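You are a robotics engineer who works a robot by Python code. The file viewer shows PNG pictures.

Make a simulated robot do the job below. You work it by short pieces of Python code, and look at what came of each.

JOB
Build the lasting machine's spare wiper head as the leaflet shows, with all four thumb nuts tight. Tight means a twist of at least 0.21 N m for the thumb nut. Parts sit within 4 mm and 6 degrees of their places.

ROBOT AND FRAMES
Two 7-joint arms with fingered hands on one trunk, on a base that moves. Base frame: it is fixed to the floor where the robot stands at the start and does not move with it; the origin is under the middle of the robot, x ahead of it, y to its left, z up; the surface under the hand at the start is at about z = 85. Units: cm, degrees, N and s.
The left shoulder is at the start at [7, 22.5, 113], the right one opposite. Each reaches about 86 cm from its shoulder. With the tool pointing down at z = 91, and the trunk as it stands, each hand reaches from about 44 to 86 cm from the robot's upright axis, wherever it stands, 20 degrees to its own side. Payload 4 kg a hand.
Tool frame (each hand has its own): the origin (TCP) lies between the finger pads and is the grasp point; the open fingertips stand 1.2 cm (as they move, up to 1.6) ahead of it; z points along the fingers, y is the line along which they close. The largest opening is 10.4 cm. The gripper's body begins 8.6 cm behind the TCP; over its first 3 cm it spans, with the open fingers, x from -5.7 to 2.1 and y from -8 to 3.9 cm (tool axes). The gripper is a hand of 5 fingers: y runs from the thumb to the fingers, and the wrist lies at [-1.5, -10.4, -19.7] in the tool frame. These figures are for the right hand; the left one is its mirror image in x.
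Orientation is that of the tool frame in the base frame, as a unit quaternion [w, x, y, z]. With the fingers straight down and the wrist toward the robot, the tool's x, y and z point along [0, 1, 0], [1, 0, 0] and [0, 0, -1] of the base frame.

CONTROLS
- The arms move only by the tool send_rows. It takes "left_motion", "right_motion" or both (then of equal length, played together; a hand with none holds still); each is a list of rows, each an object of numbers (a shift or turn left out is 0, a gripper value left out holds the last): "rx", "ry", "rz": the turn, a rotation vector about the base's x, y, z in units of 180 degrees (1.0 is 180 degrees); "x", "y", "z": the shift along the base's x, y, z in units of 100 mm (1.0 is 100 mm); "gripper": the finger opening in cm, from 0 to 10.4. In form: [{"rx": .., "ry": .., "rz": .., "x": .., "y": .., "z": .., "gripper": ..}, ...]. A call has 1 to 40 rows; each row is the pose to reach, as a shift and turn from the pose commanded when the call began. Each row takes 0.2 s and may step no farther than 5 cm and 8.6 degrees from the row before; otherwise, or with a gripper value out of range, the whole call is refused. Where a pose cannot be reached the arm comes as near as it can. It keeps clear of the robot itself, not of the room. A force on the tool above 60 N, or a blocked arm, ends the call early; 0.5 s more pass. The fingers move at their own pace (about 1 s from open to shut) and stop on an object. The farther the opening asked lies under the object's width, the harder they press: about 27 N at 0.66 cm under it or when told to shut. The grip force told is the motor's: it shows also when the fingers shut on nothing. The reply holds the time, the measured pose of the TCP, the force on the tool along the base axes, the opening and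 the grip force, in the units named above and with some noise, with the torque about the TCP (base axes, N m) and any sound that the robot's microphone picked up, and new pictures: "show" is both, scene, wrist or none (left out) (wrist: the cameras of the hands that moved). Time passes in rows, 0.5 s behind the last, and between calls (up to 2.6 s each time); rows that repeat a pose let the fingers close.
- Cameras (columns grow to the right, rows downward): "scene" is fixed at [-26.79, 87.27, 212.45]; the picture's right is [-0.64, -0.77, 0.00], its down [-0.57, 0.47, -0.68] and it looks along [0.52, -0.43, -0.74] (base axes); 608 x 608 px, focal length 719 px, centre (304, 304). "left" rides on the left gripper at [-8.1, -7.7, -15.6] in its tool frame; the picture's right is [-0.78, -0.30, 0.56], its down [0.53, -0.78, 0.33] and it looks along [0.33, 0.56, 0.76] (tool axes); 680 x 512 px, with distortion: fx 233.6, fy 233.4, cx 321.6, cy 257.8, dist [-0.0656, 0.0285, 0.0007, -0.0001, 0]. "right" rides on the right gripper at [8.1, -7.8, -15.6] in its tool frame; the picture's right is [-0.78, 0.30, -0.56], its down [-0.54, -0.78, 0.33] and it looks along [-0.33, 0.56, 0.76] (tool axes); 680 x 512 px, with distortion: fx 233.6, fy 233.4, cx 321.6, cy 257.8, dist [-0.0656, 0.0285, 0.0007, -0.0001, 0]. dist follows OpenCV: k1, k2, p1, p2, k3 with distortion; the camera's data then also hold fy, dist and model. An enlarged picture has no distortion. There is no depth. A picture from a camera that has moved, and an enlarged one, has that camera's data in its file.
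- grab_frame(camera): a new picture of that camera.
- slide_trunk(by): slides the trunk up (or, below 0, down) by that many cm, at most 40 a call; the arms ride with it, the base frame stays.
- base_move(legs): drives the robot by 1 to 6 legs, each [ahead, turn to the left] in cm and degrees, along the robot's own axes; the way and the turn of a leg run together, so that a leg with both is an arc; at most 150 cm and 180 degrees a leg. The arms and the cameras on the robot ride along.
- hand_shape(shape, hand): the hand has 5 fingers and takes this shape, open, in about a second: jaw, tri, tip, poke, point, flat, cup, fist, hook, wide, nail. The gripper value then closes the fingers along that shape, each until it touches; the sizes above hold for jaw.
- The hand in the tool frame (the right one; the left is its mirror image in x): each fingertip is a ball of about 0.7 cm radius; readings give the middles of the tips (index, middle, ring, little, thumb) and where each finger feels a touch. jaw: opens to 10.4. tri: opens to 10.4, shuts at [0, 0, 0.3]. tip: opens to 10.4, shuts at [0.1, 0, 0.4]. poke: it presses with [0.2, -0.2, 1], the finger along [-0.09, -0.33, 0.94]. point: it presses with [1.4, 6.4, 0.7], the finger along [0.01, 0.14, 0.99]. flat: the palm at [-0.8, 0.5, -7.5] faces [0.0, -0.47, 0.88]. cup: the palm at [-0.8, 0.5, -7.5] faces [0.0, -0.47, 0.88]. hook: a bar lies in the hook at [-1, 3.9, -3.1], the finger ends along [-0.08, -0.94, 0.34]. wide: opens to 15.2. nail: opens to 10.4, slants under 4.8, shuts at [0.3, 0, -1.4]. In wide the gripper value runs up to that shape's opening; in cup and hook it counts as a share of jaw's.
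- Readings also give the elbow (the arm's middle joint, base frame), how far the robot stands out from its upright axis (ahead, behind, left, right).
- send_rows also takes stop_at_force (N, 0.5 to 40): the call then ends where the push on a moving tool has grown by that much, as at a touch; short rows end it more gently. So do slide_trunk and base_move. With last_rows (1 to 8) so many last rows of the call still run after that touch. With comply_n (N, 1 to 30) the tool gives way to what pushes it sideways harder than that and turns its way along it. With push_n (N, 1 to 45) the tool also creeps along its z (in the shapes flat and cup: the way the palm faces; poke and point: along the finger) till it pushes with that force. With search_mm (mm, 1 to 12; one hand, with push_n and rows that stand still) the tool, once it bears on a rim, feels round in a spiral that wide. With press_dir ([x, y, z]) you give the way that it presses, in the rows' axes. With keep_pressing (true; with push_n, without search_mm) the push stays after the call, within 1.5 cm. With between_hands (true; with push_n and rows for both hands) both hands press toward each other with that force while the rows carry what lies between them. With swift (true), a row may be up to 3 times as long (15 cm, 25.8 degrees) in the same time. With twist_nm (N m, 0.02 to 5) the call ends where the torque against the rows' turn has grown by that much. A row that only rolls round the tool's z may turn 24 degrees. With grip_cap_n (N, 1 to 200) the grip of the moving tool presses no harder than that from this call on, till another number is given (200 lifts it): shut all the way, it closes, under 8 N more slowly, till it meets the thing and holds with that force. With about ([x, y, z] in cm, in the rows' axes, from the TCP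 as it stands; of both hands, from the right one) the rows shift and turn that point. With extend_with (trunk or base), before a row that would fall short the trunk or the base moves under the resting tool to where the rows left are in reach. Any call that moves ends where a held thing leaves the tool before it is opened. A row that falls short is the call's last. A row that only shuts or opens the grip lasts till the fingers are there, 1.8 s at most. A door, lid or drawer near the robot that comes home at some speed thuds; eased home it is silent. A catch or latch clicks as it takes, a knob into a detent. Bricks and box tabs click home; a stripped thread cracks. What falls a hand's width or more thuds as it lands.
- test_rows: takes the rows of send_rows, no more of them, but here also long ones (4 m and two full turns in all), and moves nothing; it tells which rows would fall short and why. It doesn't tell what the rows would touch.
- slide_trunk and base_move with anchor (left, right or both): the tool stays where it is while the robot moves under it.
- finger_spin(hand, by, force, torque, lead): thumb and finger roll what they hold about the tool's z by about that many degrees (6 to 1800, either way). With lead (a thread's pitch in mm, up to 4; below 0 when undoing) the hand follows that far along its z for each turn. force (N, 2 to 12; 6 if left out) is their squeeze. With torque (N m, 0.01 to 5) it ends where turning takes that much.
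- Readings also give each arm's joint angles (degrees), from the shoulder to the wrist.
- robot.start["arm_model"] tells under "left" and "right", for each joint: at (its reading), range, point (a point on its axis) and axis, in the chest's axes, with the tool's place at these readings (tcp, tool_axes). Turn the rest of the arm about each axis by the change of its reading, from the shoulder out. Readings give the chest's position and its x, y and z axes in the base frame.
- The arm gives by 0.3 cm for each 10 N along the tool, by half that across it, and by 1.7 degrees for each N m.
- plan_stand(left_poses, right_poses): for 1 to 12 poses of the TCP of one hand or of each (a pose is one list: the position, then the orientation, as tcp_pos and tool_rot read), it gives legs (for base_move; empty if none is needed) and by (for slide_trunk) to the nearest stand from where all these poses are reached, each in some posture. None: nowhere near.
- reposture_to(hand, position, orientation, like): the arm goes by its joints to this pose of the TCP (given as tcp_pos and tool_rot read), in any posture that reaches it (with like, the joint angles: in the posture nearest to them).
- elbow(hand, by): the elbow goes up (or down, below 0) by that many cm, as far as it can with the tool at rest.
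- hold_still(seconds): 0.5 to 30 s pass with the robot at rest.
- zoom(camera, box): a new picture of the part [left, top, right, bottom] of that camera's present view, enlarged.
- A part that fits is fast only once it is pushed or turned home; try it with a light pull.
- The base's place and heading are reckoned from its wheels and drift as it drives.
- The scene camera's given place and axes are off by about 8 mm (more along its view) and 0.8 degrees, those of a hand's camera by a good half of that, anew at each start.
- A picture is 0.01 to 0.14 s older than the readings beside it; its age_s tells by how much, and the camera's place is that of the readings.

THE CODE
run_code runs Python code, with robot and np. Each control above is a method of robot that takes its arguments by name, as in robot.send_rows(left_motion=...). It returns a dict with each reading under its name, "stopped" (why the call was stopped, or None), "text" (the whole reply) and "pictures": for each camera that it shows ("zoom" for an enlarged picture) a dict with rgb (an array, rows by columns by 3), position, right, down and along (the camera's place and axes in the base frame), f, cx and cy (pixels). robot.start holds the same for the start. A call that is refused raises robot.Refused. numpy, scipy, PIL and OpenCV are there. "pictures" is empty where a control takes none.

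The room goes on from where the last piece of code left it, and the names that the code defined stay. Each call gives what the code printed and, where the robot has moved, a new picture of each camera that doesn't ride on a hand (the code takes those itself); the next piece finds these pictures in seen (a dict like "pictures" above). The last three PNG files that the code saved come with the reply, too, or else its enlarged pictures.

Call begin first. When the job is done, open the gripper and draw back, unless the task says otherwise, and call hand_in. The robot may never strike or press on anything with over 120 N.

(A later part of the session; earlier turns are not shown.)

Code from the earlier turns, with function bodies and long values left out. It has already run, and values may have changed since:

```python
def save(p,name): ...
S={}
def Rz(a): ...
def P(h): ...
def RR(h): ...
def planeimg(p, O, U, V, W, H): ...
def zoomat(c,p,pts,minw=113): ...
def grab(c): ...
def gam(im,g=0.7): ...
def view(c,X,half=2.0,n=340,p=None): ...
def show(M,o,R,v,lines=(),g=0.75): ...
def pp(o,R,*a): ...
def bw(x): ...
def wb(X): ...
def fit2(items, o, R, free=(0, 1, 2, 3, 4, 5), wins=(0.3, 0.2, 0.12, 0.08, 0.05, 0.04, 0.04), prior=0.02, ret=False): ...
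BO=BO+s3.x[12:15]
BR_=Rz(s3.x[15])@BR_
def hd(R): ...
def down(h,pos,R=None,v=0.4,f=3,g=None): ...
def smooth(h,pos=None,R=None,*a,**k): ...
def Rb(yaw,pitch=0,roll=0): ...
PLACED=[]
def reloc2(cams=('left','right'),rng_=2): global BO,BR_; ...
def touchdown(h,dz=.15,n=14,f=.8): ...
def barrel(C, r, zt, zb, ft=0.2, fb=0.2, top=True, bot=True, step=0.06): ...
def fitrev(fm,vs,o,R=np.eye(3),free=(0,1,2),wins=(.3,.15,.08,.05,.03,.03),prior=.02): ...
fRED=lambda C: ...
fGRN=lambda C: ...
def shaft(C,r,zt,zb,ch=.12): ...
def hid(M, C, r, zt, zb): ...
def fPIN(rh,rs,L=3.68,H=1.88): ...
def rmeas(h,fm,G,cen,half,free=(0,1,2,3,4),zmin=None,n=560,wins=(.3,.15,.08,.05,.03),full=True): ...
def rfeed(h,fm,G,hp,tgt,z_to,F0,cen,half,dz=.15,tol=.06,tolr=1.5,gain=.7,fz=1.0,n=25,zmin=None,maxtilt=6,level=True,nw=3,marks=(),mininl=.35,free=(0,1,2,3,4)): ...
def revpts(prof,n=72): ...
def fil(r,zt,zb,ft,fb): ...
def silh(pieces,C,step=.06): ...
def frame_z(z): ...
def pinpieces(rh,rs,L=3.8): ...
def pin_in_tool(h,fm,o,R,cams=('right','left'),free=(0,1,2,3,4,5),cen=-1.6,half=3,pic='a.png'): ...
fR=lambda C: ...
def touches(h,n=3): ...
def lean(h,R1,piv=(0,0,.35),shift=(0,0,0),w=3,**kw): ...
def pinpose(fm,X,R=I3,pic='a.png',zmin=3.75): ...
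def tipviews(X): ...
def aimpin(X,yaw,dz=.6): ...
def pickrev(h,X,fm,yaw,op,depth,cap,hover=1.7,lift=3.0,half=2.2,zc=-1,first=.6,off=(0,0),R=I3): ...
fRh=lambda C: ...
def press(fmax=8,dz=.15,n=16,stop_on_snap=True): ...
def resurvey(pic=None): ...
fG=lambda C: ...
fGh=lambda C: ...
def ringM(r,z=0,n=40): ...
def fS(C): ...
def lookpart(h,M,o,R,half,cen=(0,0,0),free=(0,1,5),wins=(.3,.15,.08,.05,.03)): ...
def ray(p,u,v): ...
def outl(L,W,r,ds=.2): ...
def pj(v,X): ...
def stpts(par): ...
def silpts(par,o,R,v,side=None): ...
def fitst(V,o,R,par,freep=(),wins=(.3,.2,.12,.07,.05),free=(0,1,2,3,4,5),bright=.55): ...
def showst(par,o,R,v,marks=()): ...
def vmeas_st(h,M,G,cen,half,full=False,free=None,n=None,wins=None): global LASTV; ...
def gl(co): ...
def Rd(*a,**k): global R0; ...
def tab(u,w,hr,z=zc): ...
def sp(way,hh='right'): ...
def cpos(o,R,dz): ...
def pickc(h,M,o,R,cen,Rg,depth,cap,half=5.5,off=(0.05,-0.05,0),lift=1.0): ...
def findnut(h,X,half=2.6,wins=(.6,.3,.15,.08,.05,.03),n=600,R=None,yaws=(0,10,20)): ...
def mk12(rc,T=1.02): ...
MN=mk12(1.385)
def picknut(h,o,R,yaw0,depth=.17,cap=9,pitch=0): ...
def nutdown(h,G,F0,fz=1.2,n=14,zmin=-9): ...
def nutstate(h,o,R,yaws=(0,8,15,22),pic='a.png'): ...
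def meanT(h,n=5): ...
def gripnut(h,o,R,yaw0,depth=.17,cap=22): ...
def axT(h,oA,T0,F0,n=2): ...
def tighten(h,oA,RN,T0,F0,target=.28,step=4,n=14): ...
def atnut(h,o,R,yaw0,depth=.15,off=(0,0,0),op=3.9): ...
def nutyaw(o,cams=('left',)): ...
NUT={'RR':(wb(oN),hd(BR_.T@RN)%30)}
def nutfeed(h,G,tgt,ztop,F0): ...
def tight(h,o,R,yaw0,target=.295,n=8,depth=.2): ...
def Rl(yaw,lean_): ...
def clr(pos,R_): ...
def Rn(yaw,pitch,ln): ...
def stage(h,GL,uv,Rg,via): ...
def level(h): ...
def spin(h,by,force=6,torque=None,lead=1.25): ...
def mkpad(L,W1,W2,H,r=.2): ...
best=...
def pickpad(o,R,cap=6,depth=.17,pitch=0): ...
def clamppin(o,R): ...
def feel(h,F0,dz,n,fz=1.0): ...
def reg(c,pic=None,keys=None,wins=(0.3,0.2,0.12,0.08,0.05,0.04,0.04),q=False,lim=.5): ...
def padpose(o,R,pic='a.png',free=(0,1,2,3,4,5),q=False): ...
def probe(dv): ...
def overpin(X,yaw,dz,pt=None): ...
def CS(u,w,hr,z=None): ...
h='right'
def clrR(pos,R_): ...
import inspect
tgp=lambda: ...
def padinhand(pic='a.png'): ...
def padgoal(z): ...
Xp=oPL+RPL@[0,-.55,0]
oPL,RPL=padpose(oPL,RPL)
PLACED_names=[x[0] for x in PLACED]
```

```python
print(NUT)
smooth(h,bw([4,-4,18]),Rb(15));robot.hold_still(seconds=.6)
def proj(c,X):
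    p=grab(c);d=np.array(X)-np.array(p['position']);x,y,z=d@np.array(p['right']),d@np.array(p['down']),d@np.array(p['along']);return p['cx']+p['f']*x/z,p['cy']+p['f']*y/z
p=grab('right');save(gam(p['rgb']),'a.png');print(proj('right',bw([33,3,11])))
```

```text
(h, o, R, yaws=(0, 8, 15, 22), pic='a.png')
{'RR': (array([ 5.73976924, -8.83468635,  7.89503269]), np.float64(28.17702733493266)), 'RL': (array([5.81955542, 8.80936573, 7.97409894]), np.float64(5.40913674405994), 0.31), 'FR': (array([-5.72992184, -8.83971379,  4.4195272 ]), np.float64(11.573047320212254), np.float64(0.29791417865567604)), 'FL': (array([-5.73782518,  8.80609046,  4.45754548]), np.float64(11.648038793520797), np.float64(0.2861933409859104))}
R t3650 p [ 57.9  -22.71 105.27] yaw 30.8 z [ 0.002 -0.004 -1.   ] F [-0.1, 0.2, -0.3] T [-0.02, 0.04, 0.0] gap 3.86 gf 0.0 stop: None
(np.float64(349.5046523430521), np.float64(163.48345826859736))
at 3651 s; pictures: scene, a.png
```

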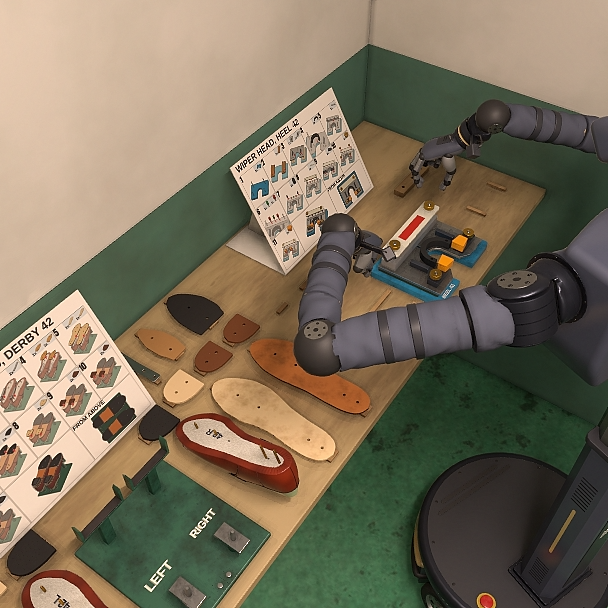

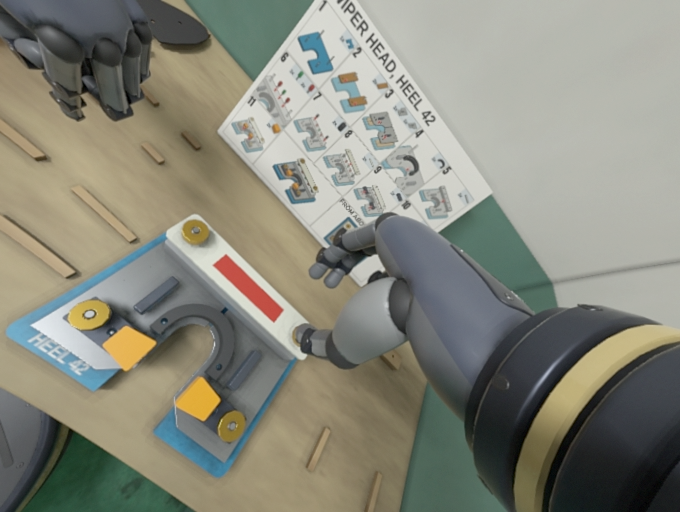

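```python
z1=robot.zoom(camera='right',box=[225,60,335,170])['pictures']['zoom']['rgb']
z2=robot.zoom(camera='right',box=[300,110,410,220])['pictures']['zoom']['rgb']
z3=robot.zoom(camera='right',box=[380,130,490,240])['pictures']['zoom']['rgb']
z4=robot.zoom(camera='right',box=[255,140,335,220])['pictures']['zoom']['rgb']
import cv2
save(np.vstack([np.hstack([cv2.resize(gam(z),(700,700)) for z in zz]) for zz in((z1,z2),(z3,z4))]),'b.png')
ims=[]
for k in('RR','RL','FR','FL'):
    print(k,'was',round(float(NUT[k][1]),1),end=' ')
    nutstate(h,bw(NUT[k][0]),BR_@Rz(float(NUT[k][1])),pic=None)
```

```text
RR was 28.2 reg right no view
reg left no view
Traceback (most recent call last):
  File "code17", line 24, in view
    z=zoomat(c,p,[X+i*half*r+j*half*dn for i in(-1,1) for j in(-1,1)],minw=113 if c!='scene' else 101)
  File "code8", line 9, in zoomat
    uv=proj(p,np.array(pts,float)).reshape(-1,2)
       ~~~~^^^^^^^^^^^^^^^^^^^^^^^
  File "code369", line 7, in proj
    p=grab(c);d=np.array(X)-np.array(p['position']);x,y,z=d@np.array(p['right']),d@np.array(p['down']),d@np.array(p['along']);return p['cx']+p['f']*x/z,p['cy']+p['f']*y/z
  File "code10", line 10, in grab
    def grab(c): return corr(robot.grab_frame(camera=c)['pictures'][c],c)
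                             ~~~~~~~~~~~~~~~~^^^^^^^^^^
Refused: Expecting value: line 1 column 200001 (char 200000)
at 3651 s; pictures: b.png
```

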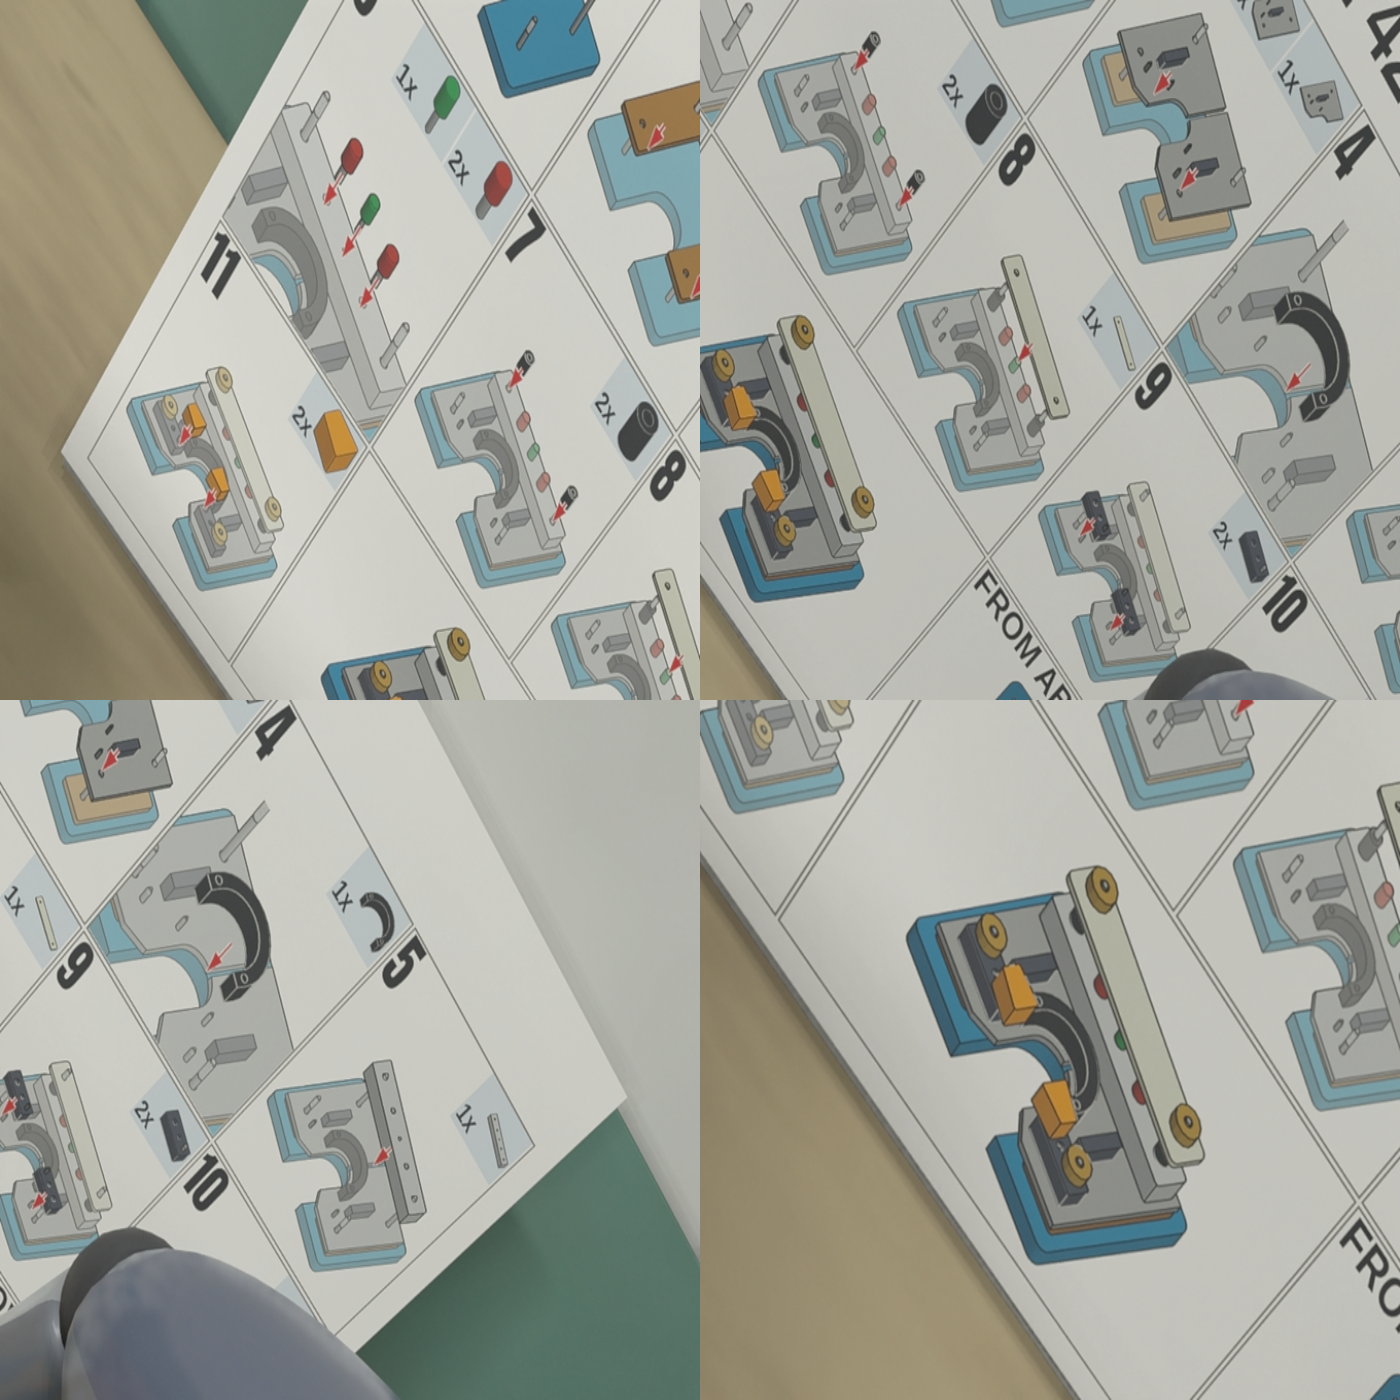

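```python
def proj(p,X):
    d=np.array(X,float).reshape(-1,3)-np.array(p['position']);x=d@np.array(p['right']);y=d@np.array(p['down']);z=d@np.array(p['along']);x=x/z;y=y/z
    if p.get('dist') is not None:
        k1,k2,p1,p2,k3=p['dist'];r2=x*x+y*y;s=1+k1*r2+k2*r2**2+k3*r2**3
        x,y=x*s+2*p1*x*y+p2*(r2+2*x*x),y*s+p1*(r2+2*y*y)+2*p2*x*y
    uv=np.c_[p['cx']+p['f']*x,p['cy']+p.get('fy',p['f'])*y]
    return uv[0] if np.ndim(X)==1 else uv
p=grab('right');print([k for k in p if k!='rgb'])
smooth(h,bw([2,-10,16]),Rb(0));robot.hold_still(seconds=.6)
reg('right');reg('left')
for i,k in enumerate(('RR','RL','FR','FL')):
    print(k,'was',round(float(NUT[k][1]),1),end=' ')
    o_=bw(NUT[k][0]);cams=('right',) if k in('RR','FR') else ('left',)
    vs=[view(c_,o_-[0,0,.9],3.0,600) for c_ in cams]
    o2,R2,inl=max([fit2([(MN,v) for v in vs],o_,BR_@Rz(a),free=(0,1,5),wins=(.2,.12,.08,.05,.03)) for a in(0,6,12,18,24)],key=lambda t:t[2])
    print(wb(o2).round(2),'yaw %.1f'%(hd(BR_.T@R2)%30),round(inl,2));ims.append(show(MN,o2,R2,vs[0],(),.6))
save(np.vstack([np.hstack(ims[-4:-2]),np.hstack(ims[-2:])]),'a.png')
```

```text
['position', 'right', 'down', 'along', 'f', 'cx', 'cy', 'fy', 'dist', 'model', 'age_s', 'raw', 'cam']
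R t3653 p [ 57.24 -29.13 103.08] yaw 15.4 z [ 0.005  0.006 -1.   ] F [0.0, 0.7, -0.4] T [0.01, -0.02, 0.0] gap 3.86 gf 0.1 stop: None
reg right no view
reg left no view
RR was 28.2 Traceback (most recent call last):
  File "code371", line 14, in <module>
    vs=[view(c_,o_-[0,0,.9],3.0,600) for c_ in cams]
        ~~~~^^^^^^^^^^^^^^^^^^^^^^^^
  File "code17", line 25, in view
    return crop(z,X,half,n)
  File "code17", line 19, in crop
    im=planeimg(z,X-half*r-half*dn,r/s,dn/s,n,n)
  File "code8", line 7, in planeimg
    return cv2.remap(np.ascontiguousarray(p['rgb']),uv[...,0],uv[...,1],cv2.INTER_CUBIC)
           ~~~~~~~~~^^^^^^^^^^^^^^^^^^^^^^^^^^^^^^^^^^^^^^^^^^^^^^^^^^^^^^^^^^^^^^^^^^^^
cv2.error: OpenCV(4.12.0) /io/opencv/modules/imgproc/src/imgwarp.cpp:1713: error: (-215:Assertion failed) dst.cols < SHRT_MAX && dst.rows < SHRT_MAX && src.cols < SHRT_MAX && src.rows < SHRT_MAX in function 'remap'
at 3653 s; pictures: scene, 14398_zoom.png, 14400_zoom.png, 14402_zoom.png
```

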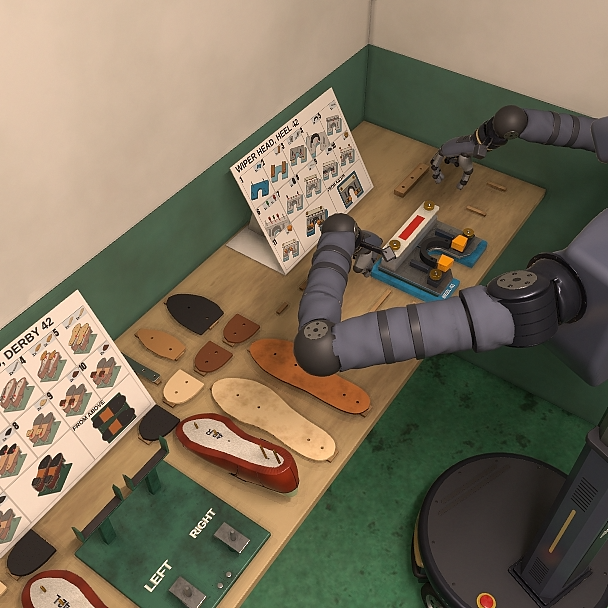

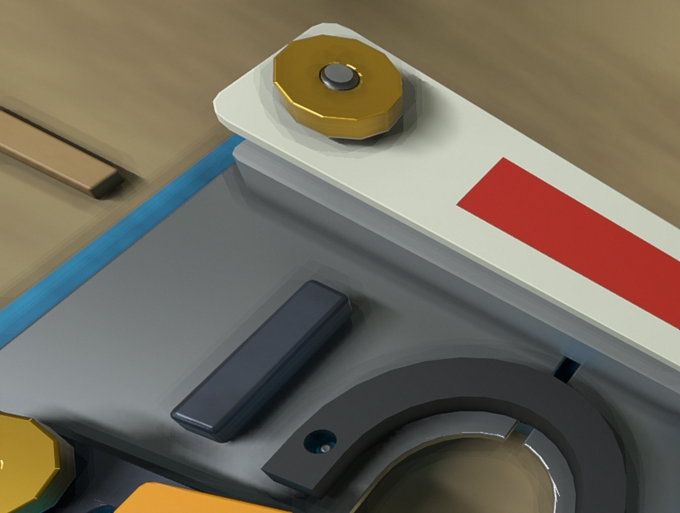

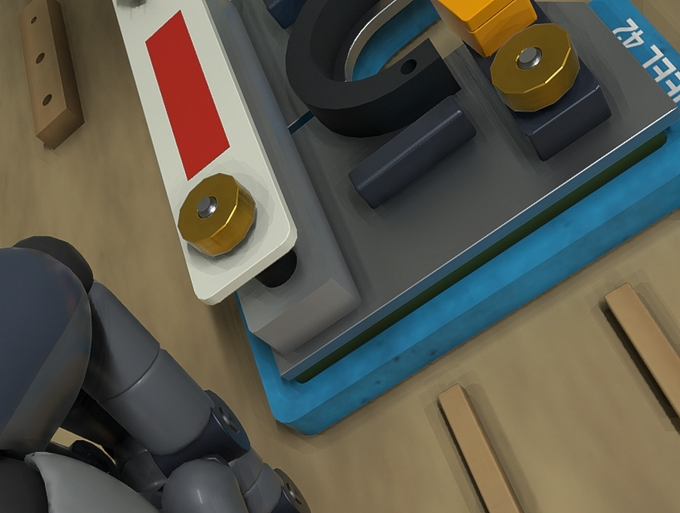

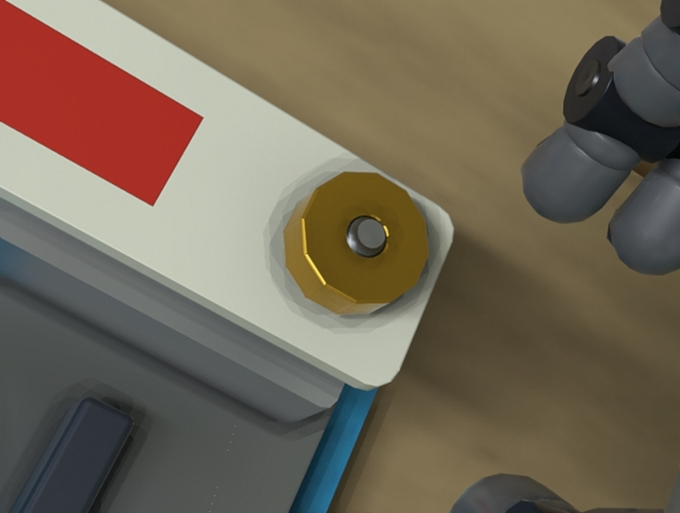

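```python
def proj(p,X):
    d=np.array(X,float)-np.array(p['position']);x=d@np.array(p['right']);y=d@np.array(p['down']);z=d@np.array(p['along']);x=x/z;y=y/z
    if p.get('dist') is not None:
        k1,k2,p1,p2,k3=p['dist'];r2=x*x+y*y;s=1+k1*r2+k2*r2**2+k3*r2**3
        x,y=x*s+2*p1*x*y+p2*(r2+2*x*x),y*s+p1*(r2+2*y*y)+2*p2*x*y
    return np.stack([p['cx']+p['f']*x,p['cy']+(p.get('fy') or p['f'])*y],-1)
reg('right');reg('left');ims=[]
for i,k in enumerate(('RR','RL','FR','FL')):
    print(k,'was',round(float(NUT[k][1]),1),end=' ')
    o_=bw(NUT[k][0]);cams=('right',) if k in('RR','FR') else ('left',)
    vs=[view(c_,o_-[0,0,.9],3.0,600) for c_ in cams]
    o2,R2,inl=max([fit2([(MN,v) for v in vs],o_,BR_@Rz(a),free=(0,1,5),wins=(.2,.12,.08,.05,.03)) for a in(0,6,12,18,24)],key=lambda t:t[2])
    print(wb(o2).round(2),'yaw %.1f'%(hd(BR_.T@R2)%30),round(inl,2));ims.append(show(MN,o2,R2,vs[0],(),.6))
save(np.vstack([np.hstack(ims[-4:-2]),np.hstack(ims[-2:])]),'a.png')
for n_,M_,o_,R_,zs,use in PLACED:
    if n_ in('BD','PR'):
        print(n_,'stored',np.round(o_,2),round(hd(R_),1),end=' now ')
        X=BO+BR_@o_
        vs=[view(c_,X,8 if n_=='BD' else 4,700) for c_ in('right','left')]
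        o2,R2,inl=fit2([(M_,v) for v in vs],X,BR_@R_,free=(0,1,2,5),wins=(.25,.15,.08,.05,.03));pp(wb(o2),BR_.T@R2,round(inl,2))
        if n_=='BD': save(np.hstack([show(M_,o2,R2,v,(),.6) for v in vs]),'b.png')
```

```text
reg right n 976  o [ 0.01 -0.01 -0.22] yaw -0.18 tilt [0. 0.] 0.46
reg left n 1773  o [-0.03 -0.2  -0.2 ] yaw 0.07 tilt [0. 0.] 0.59
RR was 28.2 [ 5.93 -8.87  7.9 ] yaw 1.0 0.8
RL was 5.4 [5.93 8.76 7.97] yaw 4.8 0.84
FR was 11.6 [-5.64 -8.87  4.42] yaw 16.2 0.81
FL was 11.6 [-5.64  8.77  4.46] yaw 12.8 0.9
BD stored [-2.31  0.02  3.42] 0.2 now o [-2.17  0.09  3.44] yaw 0.13 tilt [-0.09  0.07] 0.92
PR stored [-5.59 -4.36  4.97] -1.8 now o [-5.6  -4.31  5.03] yaw -1.74 tilt [-0.09  0.79] 0.89
at 3653 s; pictures: a.png, b.png
```

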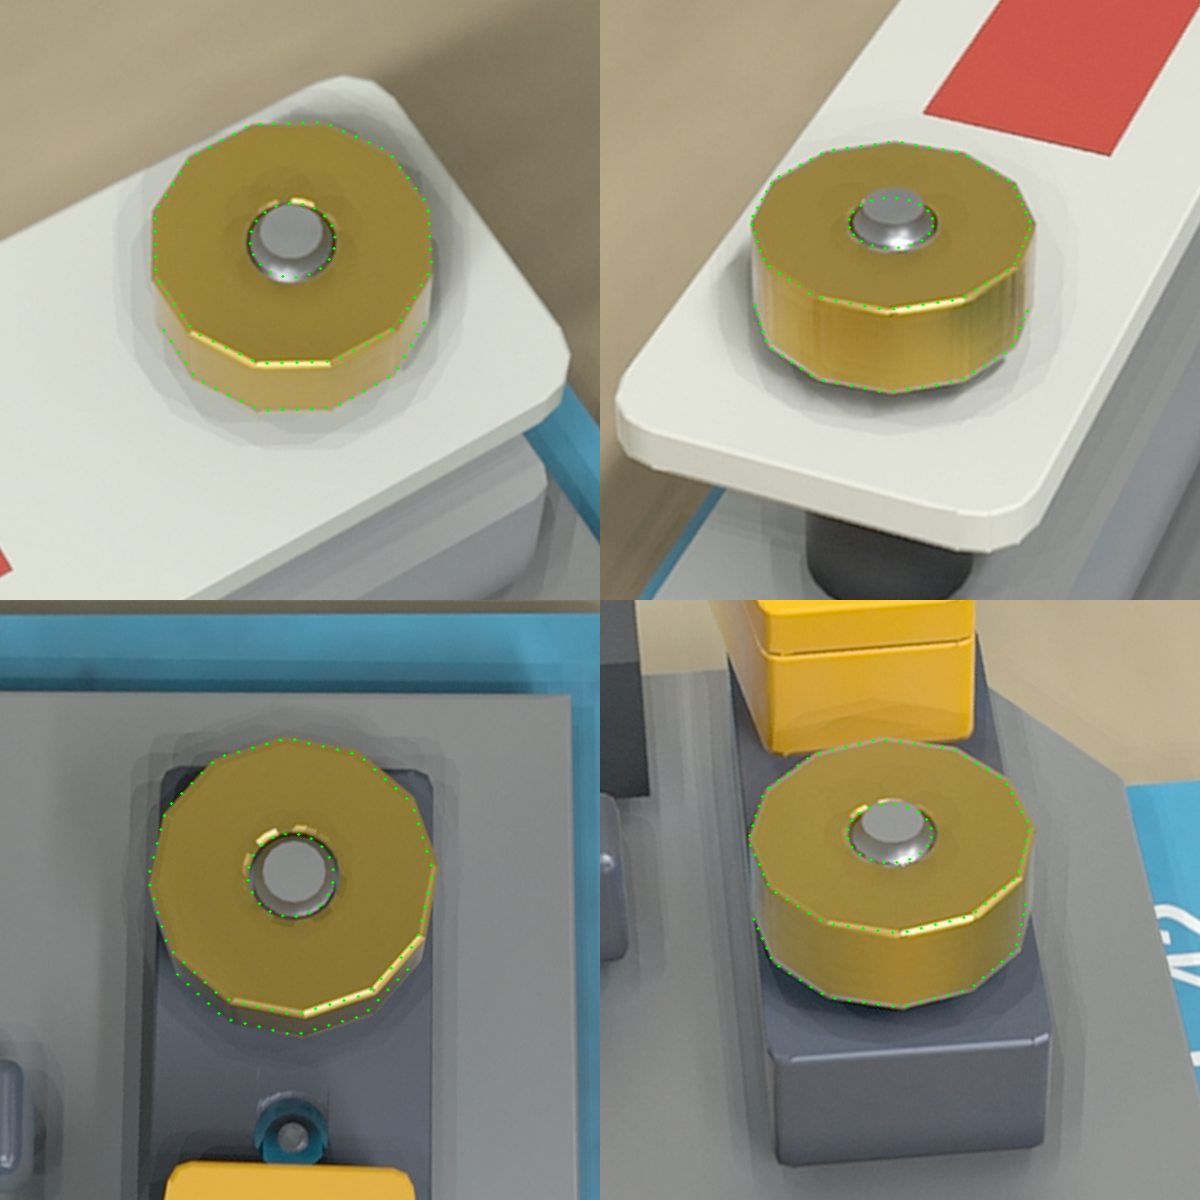

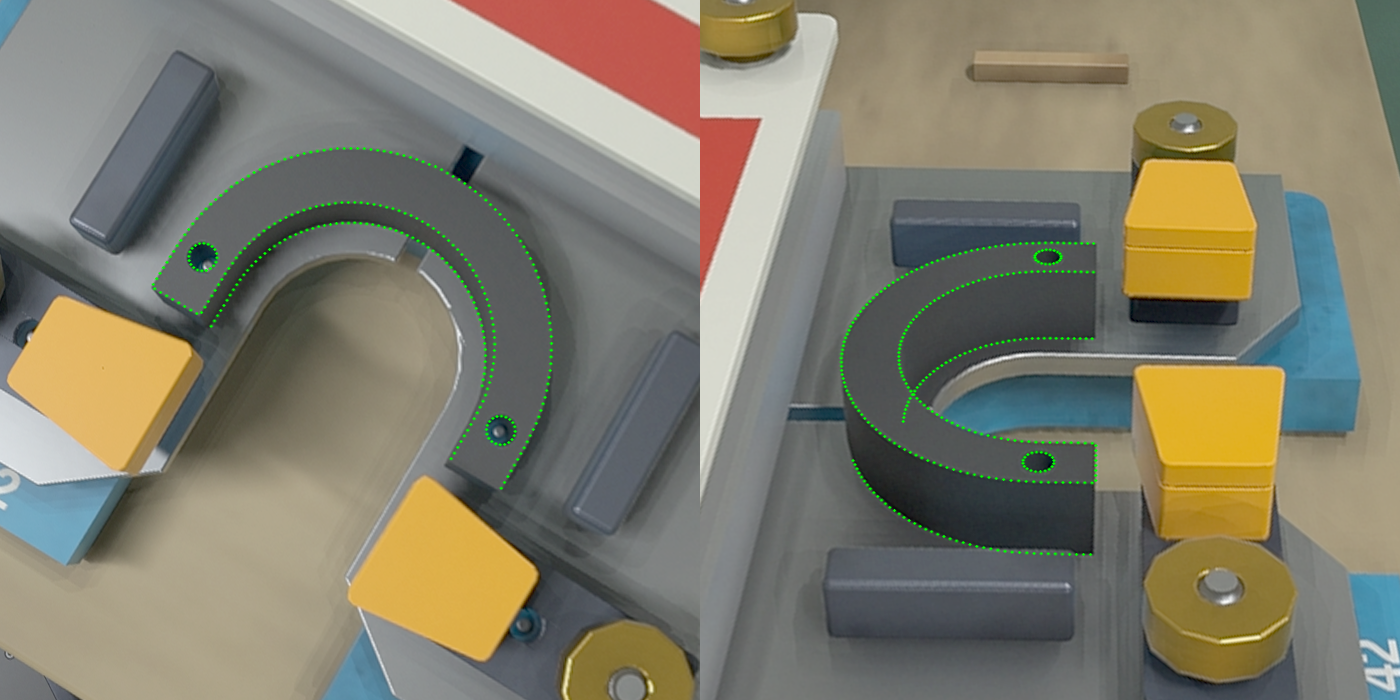

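```python
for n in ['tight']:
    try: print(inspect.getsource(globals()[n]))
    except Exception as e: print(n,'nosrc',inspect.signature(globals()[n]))
import types
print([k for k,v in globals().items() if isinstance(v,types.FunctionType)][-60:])
smooth(h,bw([-5.7,-11,11]),Rb(0));robot.hold_still(seconds=.6)
for k in('FR','RR'):
    for rep in range(2):
        print(k,end=' ');o2,R2=nutstate(h,bw(NUT[k][0]),BR_@Rz(float(NUT[k][1])),pic='a.png' if k=='FR' else 'b.png')
```

```text
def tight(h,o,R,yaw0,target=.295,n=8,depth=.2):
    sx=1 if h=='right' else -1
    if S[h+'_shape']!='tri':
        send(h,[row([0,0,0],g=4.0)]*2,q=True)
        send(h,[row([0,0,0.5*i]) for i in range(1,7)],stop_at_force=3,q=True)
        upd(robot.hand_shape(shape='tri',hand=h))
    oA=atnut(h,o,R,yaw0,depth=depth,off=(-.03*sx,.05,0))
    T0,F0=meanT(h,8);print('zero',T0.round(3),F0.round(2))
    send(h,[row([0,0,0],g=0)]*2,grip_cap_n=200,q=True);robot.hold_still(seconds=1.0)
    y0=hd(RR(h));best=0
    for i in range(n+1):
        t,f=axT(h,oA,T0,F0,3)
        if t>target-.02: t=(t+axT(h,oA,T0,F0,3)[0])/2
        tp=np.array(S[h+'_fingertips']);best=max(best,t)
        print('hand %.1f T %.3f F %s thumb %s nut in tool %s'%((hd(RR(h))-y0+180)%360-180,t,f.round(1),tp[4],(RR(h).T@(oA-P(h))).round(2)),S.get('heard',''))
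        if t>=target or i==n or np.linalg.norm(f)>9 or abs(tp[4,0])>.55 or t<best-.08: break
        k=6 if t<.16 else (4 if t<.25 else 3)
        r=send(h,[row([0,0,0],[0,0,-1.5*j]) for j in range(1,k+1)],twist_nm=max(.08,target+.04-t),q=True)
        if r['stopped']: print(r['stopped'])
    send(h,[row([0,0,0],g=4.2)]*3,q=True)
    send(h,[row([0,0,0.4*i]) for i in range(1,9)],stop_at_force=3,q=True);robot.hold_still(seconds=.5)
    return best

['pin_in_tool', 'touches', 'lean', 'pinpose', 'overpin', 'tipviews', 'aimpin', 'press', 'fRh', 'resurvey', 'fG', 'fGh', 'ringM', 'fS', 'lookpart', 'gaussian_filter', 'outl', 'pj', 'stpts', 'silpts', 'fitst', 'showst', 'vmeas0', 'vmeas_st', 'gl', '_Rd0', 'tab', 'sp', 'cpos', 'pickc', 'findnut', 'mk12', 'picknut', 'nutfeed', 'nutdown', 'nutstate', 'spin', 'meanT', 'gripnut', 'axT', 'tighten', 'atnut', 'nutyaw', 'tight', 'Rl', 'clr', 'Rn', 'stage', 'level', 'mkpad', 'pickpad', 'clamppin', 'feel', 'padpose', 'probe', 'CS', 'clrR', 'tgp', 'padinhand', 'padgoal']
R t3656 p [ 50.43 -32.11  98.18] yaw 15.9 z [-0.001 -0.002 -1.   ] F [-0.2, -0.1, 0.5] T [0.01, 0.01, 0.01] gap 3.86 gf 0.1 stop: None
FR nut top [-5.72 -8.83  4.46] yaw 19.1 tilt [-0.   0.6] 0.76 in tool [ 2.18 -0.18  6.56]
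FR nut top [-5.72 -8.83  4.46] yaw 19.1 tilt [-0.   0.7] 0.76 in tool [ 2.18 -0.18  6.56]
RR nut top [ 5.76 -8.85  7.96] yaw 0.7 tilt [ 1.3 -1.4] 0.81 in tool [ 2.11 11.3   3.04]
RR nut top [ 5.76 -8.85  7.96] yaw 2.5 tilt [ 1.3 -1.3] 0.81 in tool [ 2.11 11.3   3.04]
at 3656 s; pictures: scene, a.png, b.png
```

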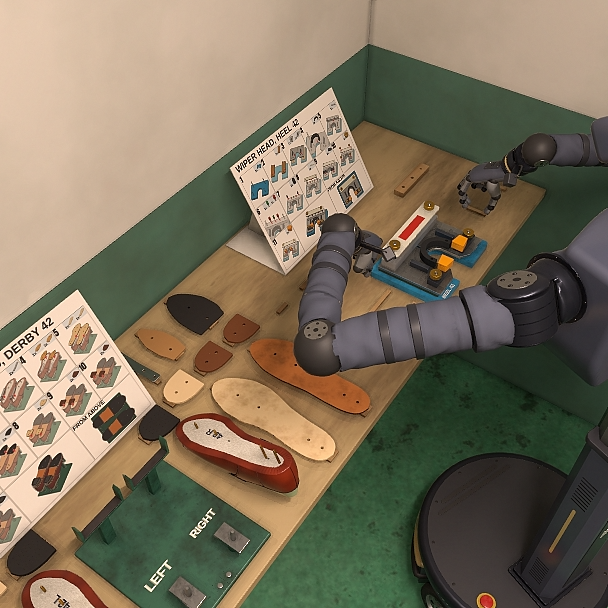

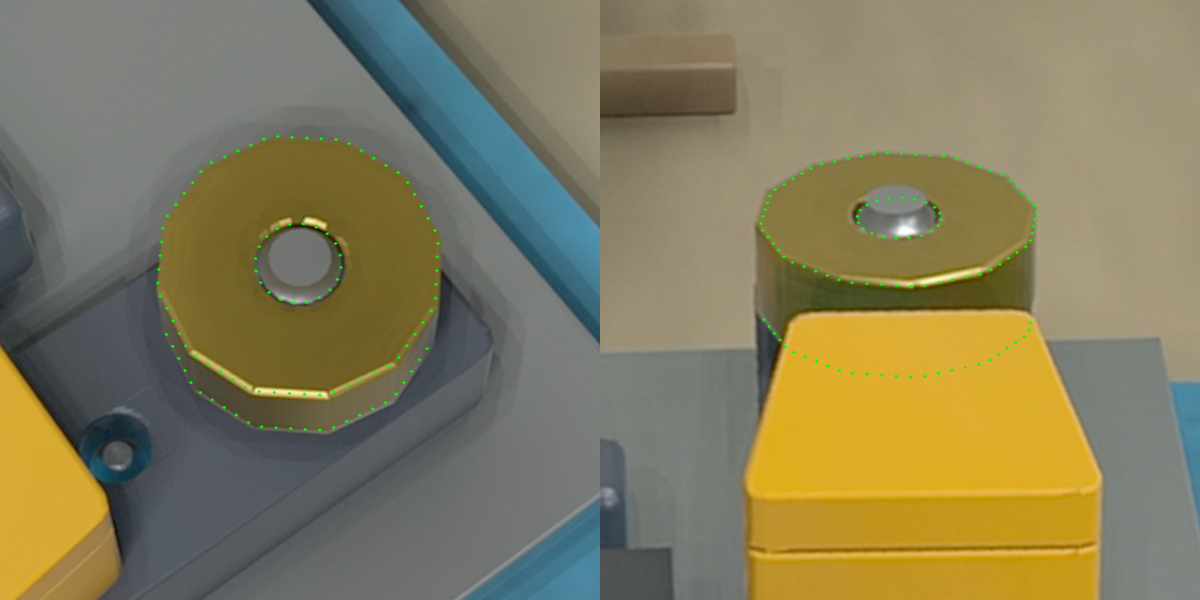

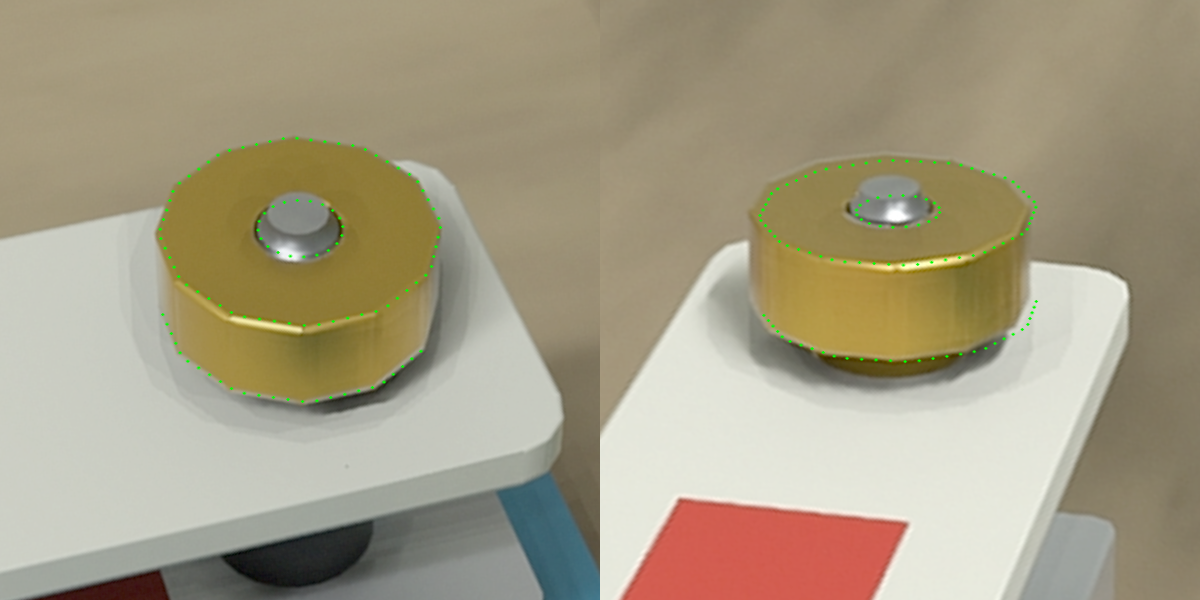

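```python
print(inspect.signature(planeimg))
def nutphase(k,cam,pic=False):
    o_=bw(NUT[k][0]);p=grab(cam);z=zoomat(cam,p,[o_+[i*2,j*2,0] for i in(-1,1) for j in(-1,1)],minw=113)
    n=500;s=n/4.4;eu,ew=BR_[:,0],BR_[:,1]
    im=planeimg(z,o_-2.2*eu-2.2*ew,eu/s,ew/s,n,n).astype(float)  # columns: u, rows: w
    yel=(im[...,0]+im[...,1])/2-im[...,2];yel=yel/(im.sum(-1)/3+10)
    d=BR_.T@(o_-np.array(z['position']));a0=np.degrees(np.arctan2(d[1],d[0]))
    ang=np.radians(a0+np.arange(-75,75.1,.5));rr=np.arange(1.1,1.95,.005)
    from scipy.ndimage import map_coordinates as mc,gaussian_filter1d as g1
    Y=mc(yel,[n/2+s*np.outer(np.sin(ang),rr),n/2+s*np.outer(np.cos(ang),rr)],order=1)
    D=-np.gradient(g1(Y,2,axis=1),axis=1);D=np.maximum(D,0)**3;r=(D*rr).sum(1)/D.sum(1)
    A=np.c_[np.ones_like(ang),np.cos(ang),np.sin(ang),np.cos(2*ang),np.sin(2*ang),np.cos(12*ang),np.sin(12*ang)]
    c=np.linalg.lstsq(A,r,rcond=None)[0];ph=np.degrees(np.arctan2(c[6],c[5]))/12
    return round(ph%30,1),round(np.hypot(c[5],c[6]),3),round((r-A@c).std(),3),im.astype(np.uint8)
for rep in range(2):
    reg('right',q=True);reg('left',q=True);ims=[]
    for k in('RR','RL','FR','FL'):
        rs=[nutphase(k,c_) for c_ in('right','left')];ims.append(np.vstack([r_[3] for r_ in rs]))
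        print(k,'earlier %.1f'%NUT[k][1],'corner at',[tuple(map(float,r_[:3])) for r_ in rs])
    if rep==0: robot.hold_still(seconds=30);robot.hold_still(seconds=30)
save(gam(np.hstack(ims)),'a.png')
print(MN[0][:60].round(2)[np.argsort(-np.hypot(MN[0][:60,0],MN[0][:60,1]))[:4]])
```

```text
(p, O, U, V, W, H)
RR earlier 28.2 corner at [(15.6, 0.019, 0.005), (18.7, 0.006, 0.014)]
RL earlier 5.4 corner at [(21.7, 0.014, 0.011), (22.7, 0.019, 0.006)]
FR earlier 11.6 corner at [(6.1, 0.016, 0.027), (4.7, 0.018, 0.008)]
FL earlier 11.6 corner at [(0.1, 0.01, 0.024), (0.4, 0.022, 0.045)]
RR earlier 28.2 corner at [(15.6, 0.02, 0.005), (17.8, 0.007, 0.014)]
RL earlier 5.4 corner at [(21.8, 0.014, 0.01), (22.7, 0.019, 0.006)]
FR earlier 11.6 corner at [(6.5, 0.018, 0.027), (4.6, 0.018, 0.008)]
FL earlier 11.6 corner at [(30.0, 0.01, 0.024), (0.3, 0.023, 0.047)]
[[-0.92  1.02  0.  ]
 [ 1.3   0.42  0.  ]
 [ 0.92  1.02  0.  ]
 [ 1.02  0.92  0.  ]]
at 3716 s; pictures: scene, a.png
```

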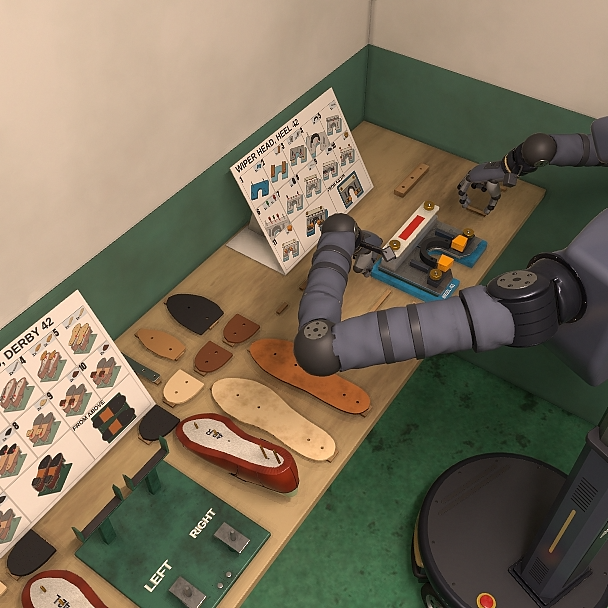

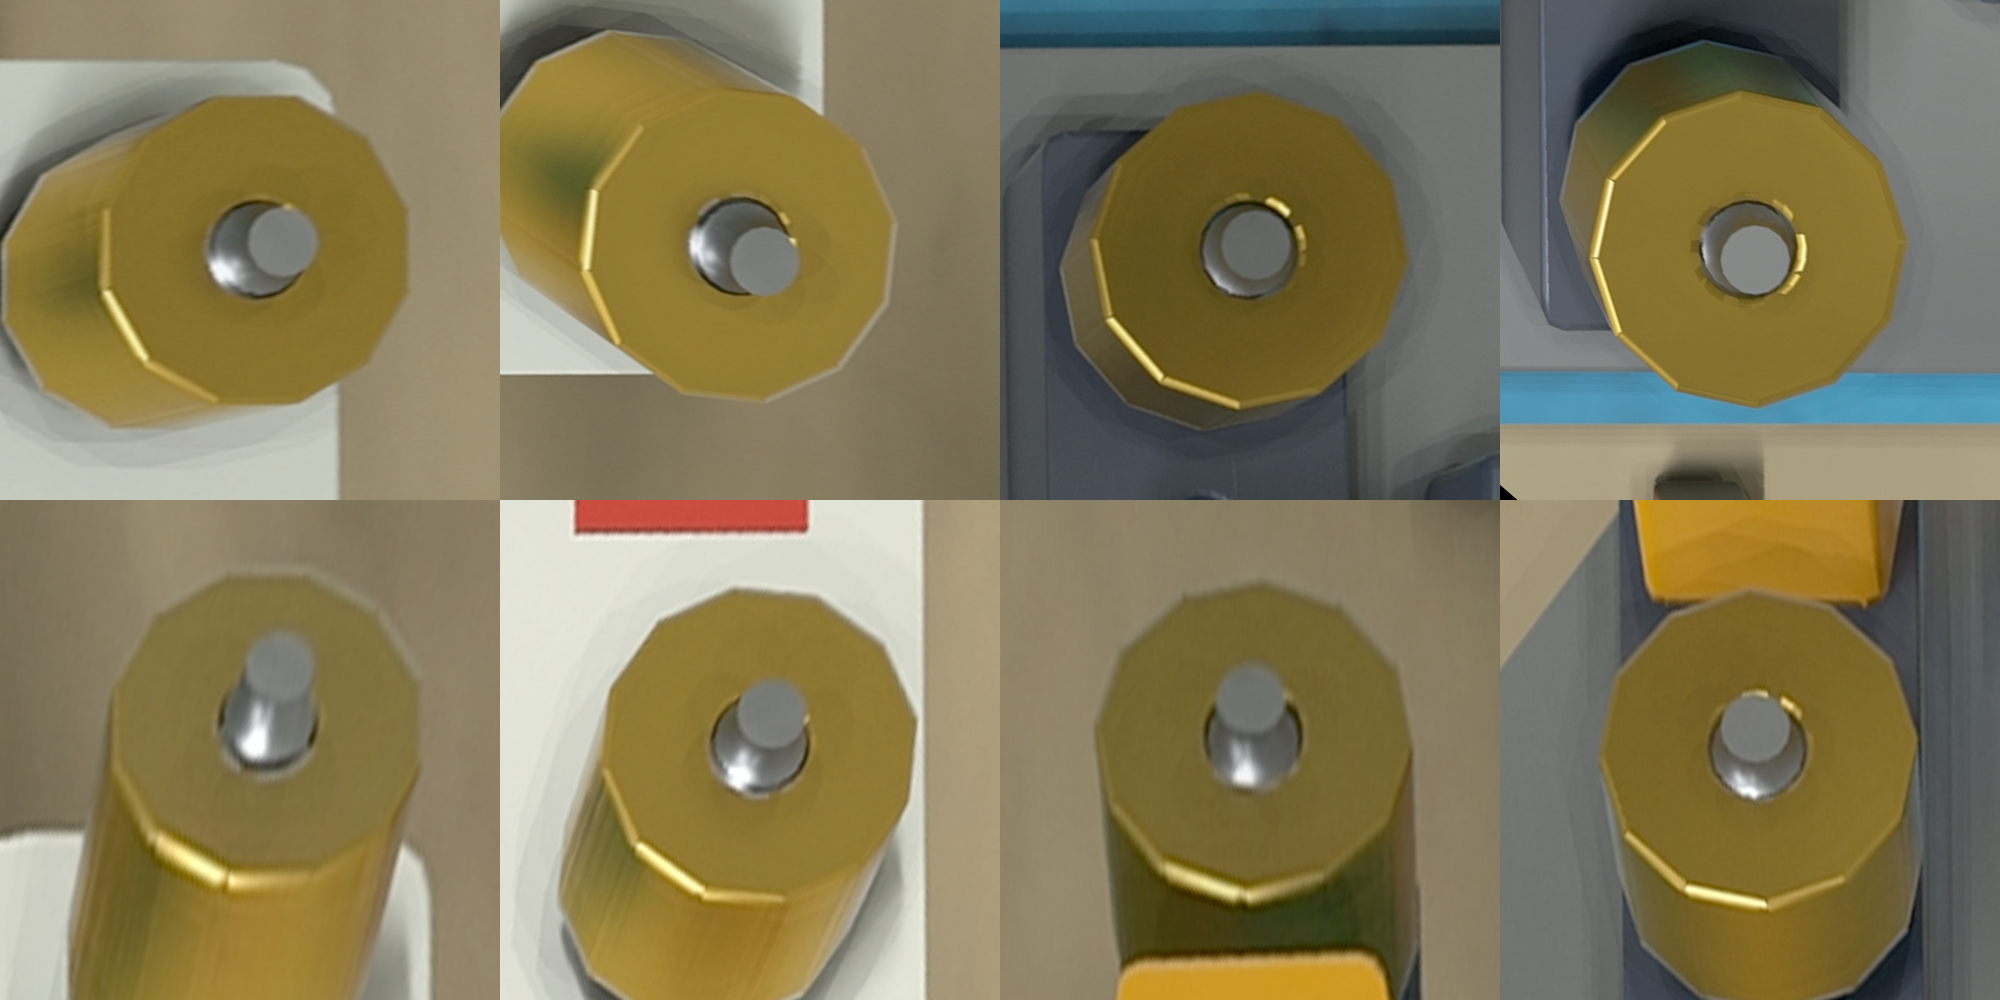

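```python
oN=bw([-5.72,-8.83,4.45]);RN=BR_@Rz(19.5)
sp([([-5.72,-8.83,8],19.5),([-5.72,-8.83,4.3],19.5),([-5.72,-8.83,4.3],-5)])
print(S['right_shape'])
smooth(h,bw([-5.72,-8.83,8.5]),Rb(19.5));robot.hold_still(seconds=.4)
print(nutphase('FR','left')[:3])
best=tight(h,oN,RN,19.5,target=.28,n=7)
reg('right',q=True);reg('left',q=True)
rs=[nutphase('FR',c_) for c_ in('right','left')];print(best,[r_[:3] for r_ in rs]);save(gam(np.hstack([r_[3] for r_ in rs])),'a.png')
```

```text
[-5.7 -8.8  8. ] 20 wall 13.3 err 0.00 marg 26 elz 116 [ 61.  53. -74. 114.  58. -55.  22.]
[-5.7 -8.8  4.3] 20 wall 13.4 err 0.00 marg 30 elz 114 [ 57.  52. -75. 111.  54. -51.  21.]
[-5.7 -8.8  4.3] -5 wall 14.0 err 0.00 marg 28 elz 112 [ 52.  48. -72. 116.  34. -67.  54.]
tri
R t3719 p [ 49.46 -30.11  95.62] yaw 35.3 z [-0.004 -0.007 -1.   ] F [0.3, 0.4, -0.2] T [0.0, 0.04, 0.02] gap 3.86 gf 0.1 stop: None
Traceback (most recent call last):
  File "code376", line 4, in <module>
    smooth(h,bw([-5.72,-8.83,8.5]),Rb(19.5));robot.hold_still(seconds=.4)
                                             ~~~~~~~~~~~~~~~~^^^^^^^^^^^^
Refused: 0.4 is not a number from 0.5 to 30
at 3719 s; pictures: scene
```

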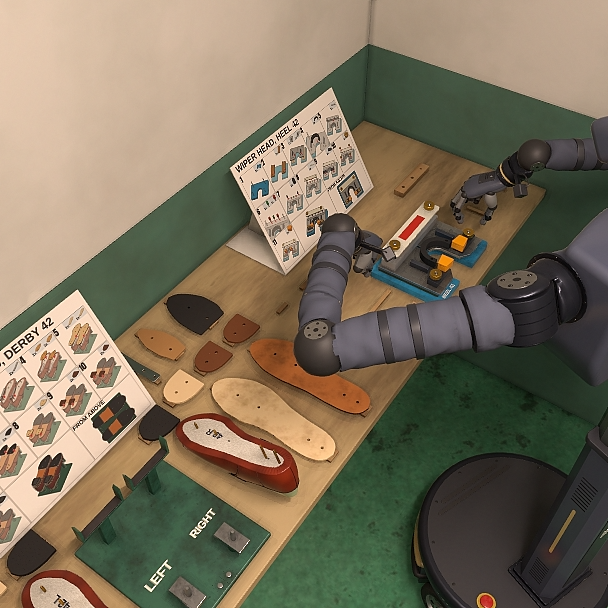

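```python
robot.hold_still(seconds=.5)
print(nutphase('FR','left')[:3])
best=tight(h,oN,RN,19.5,target=.28,n=7)
reg('right',q=True);reg('left',q=True)
rs=[nutphase('FR',c_) for c_ in('right','left')];print(best,[r_[:3] for r_ in rs]);save(gam(np.hstack([r_[3] for r_ in rs])),'a.png')
```

```text
(np.float64(4.9), np.float64(0.016), np.float64(0.01))
R t3723 p [ 49.56 -30.04  91.21] yaw 34.8 z [-0.003  0.006 -1.   ] F [-0.7, 0.0, 0.0] T [0.02, 0.0, -0.02] gap 3.94 gf 0.0 stop: None
[-0.03  0.11  0.2 ] 0.95 [ 0.07  0.07 -0.14] 0.98 [ 0.11 -0.08 -0.01] 0.82 [-0.19  0.09  0.13] 0.97 [-0.06 -0.02 -0.16] 0.99 [0.01 0.02 0.02] 0.99 
zero [-0.004  0.006 -0.002] [ 0.03  0.12 -0.06]
hand -0.1 T -0.119 F [1.2 2.4 0.1] thumb [ 0.07 -1.65  0.12] nut in tool [ 0.1   0.02 -0.24] snap
0 [(np.float64(10.5), np.float64(0.008), np.float64(0.031)), (np.float64(5.1), np.float64(0.018), np.float64(0.008))]
at 3740 s; pictures: scene, a.png
```

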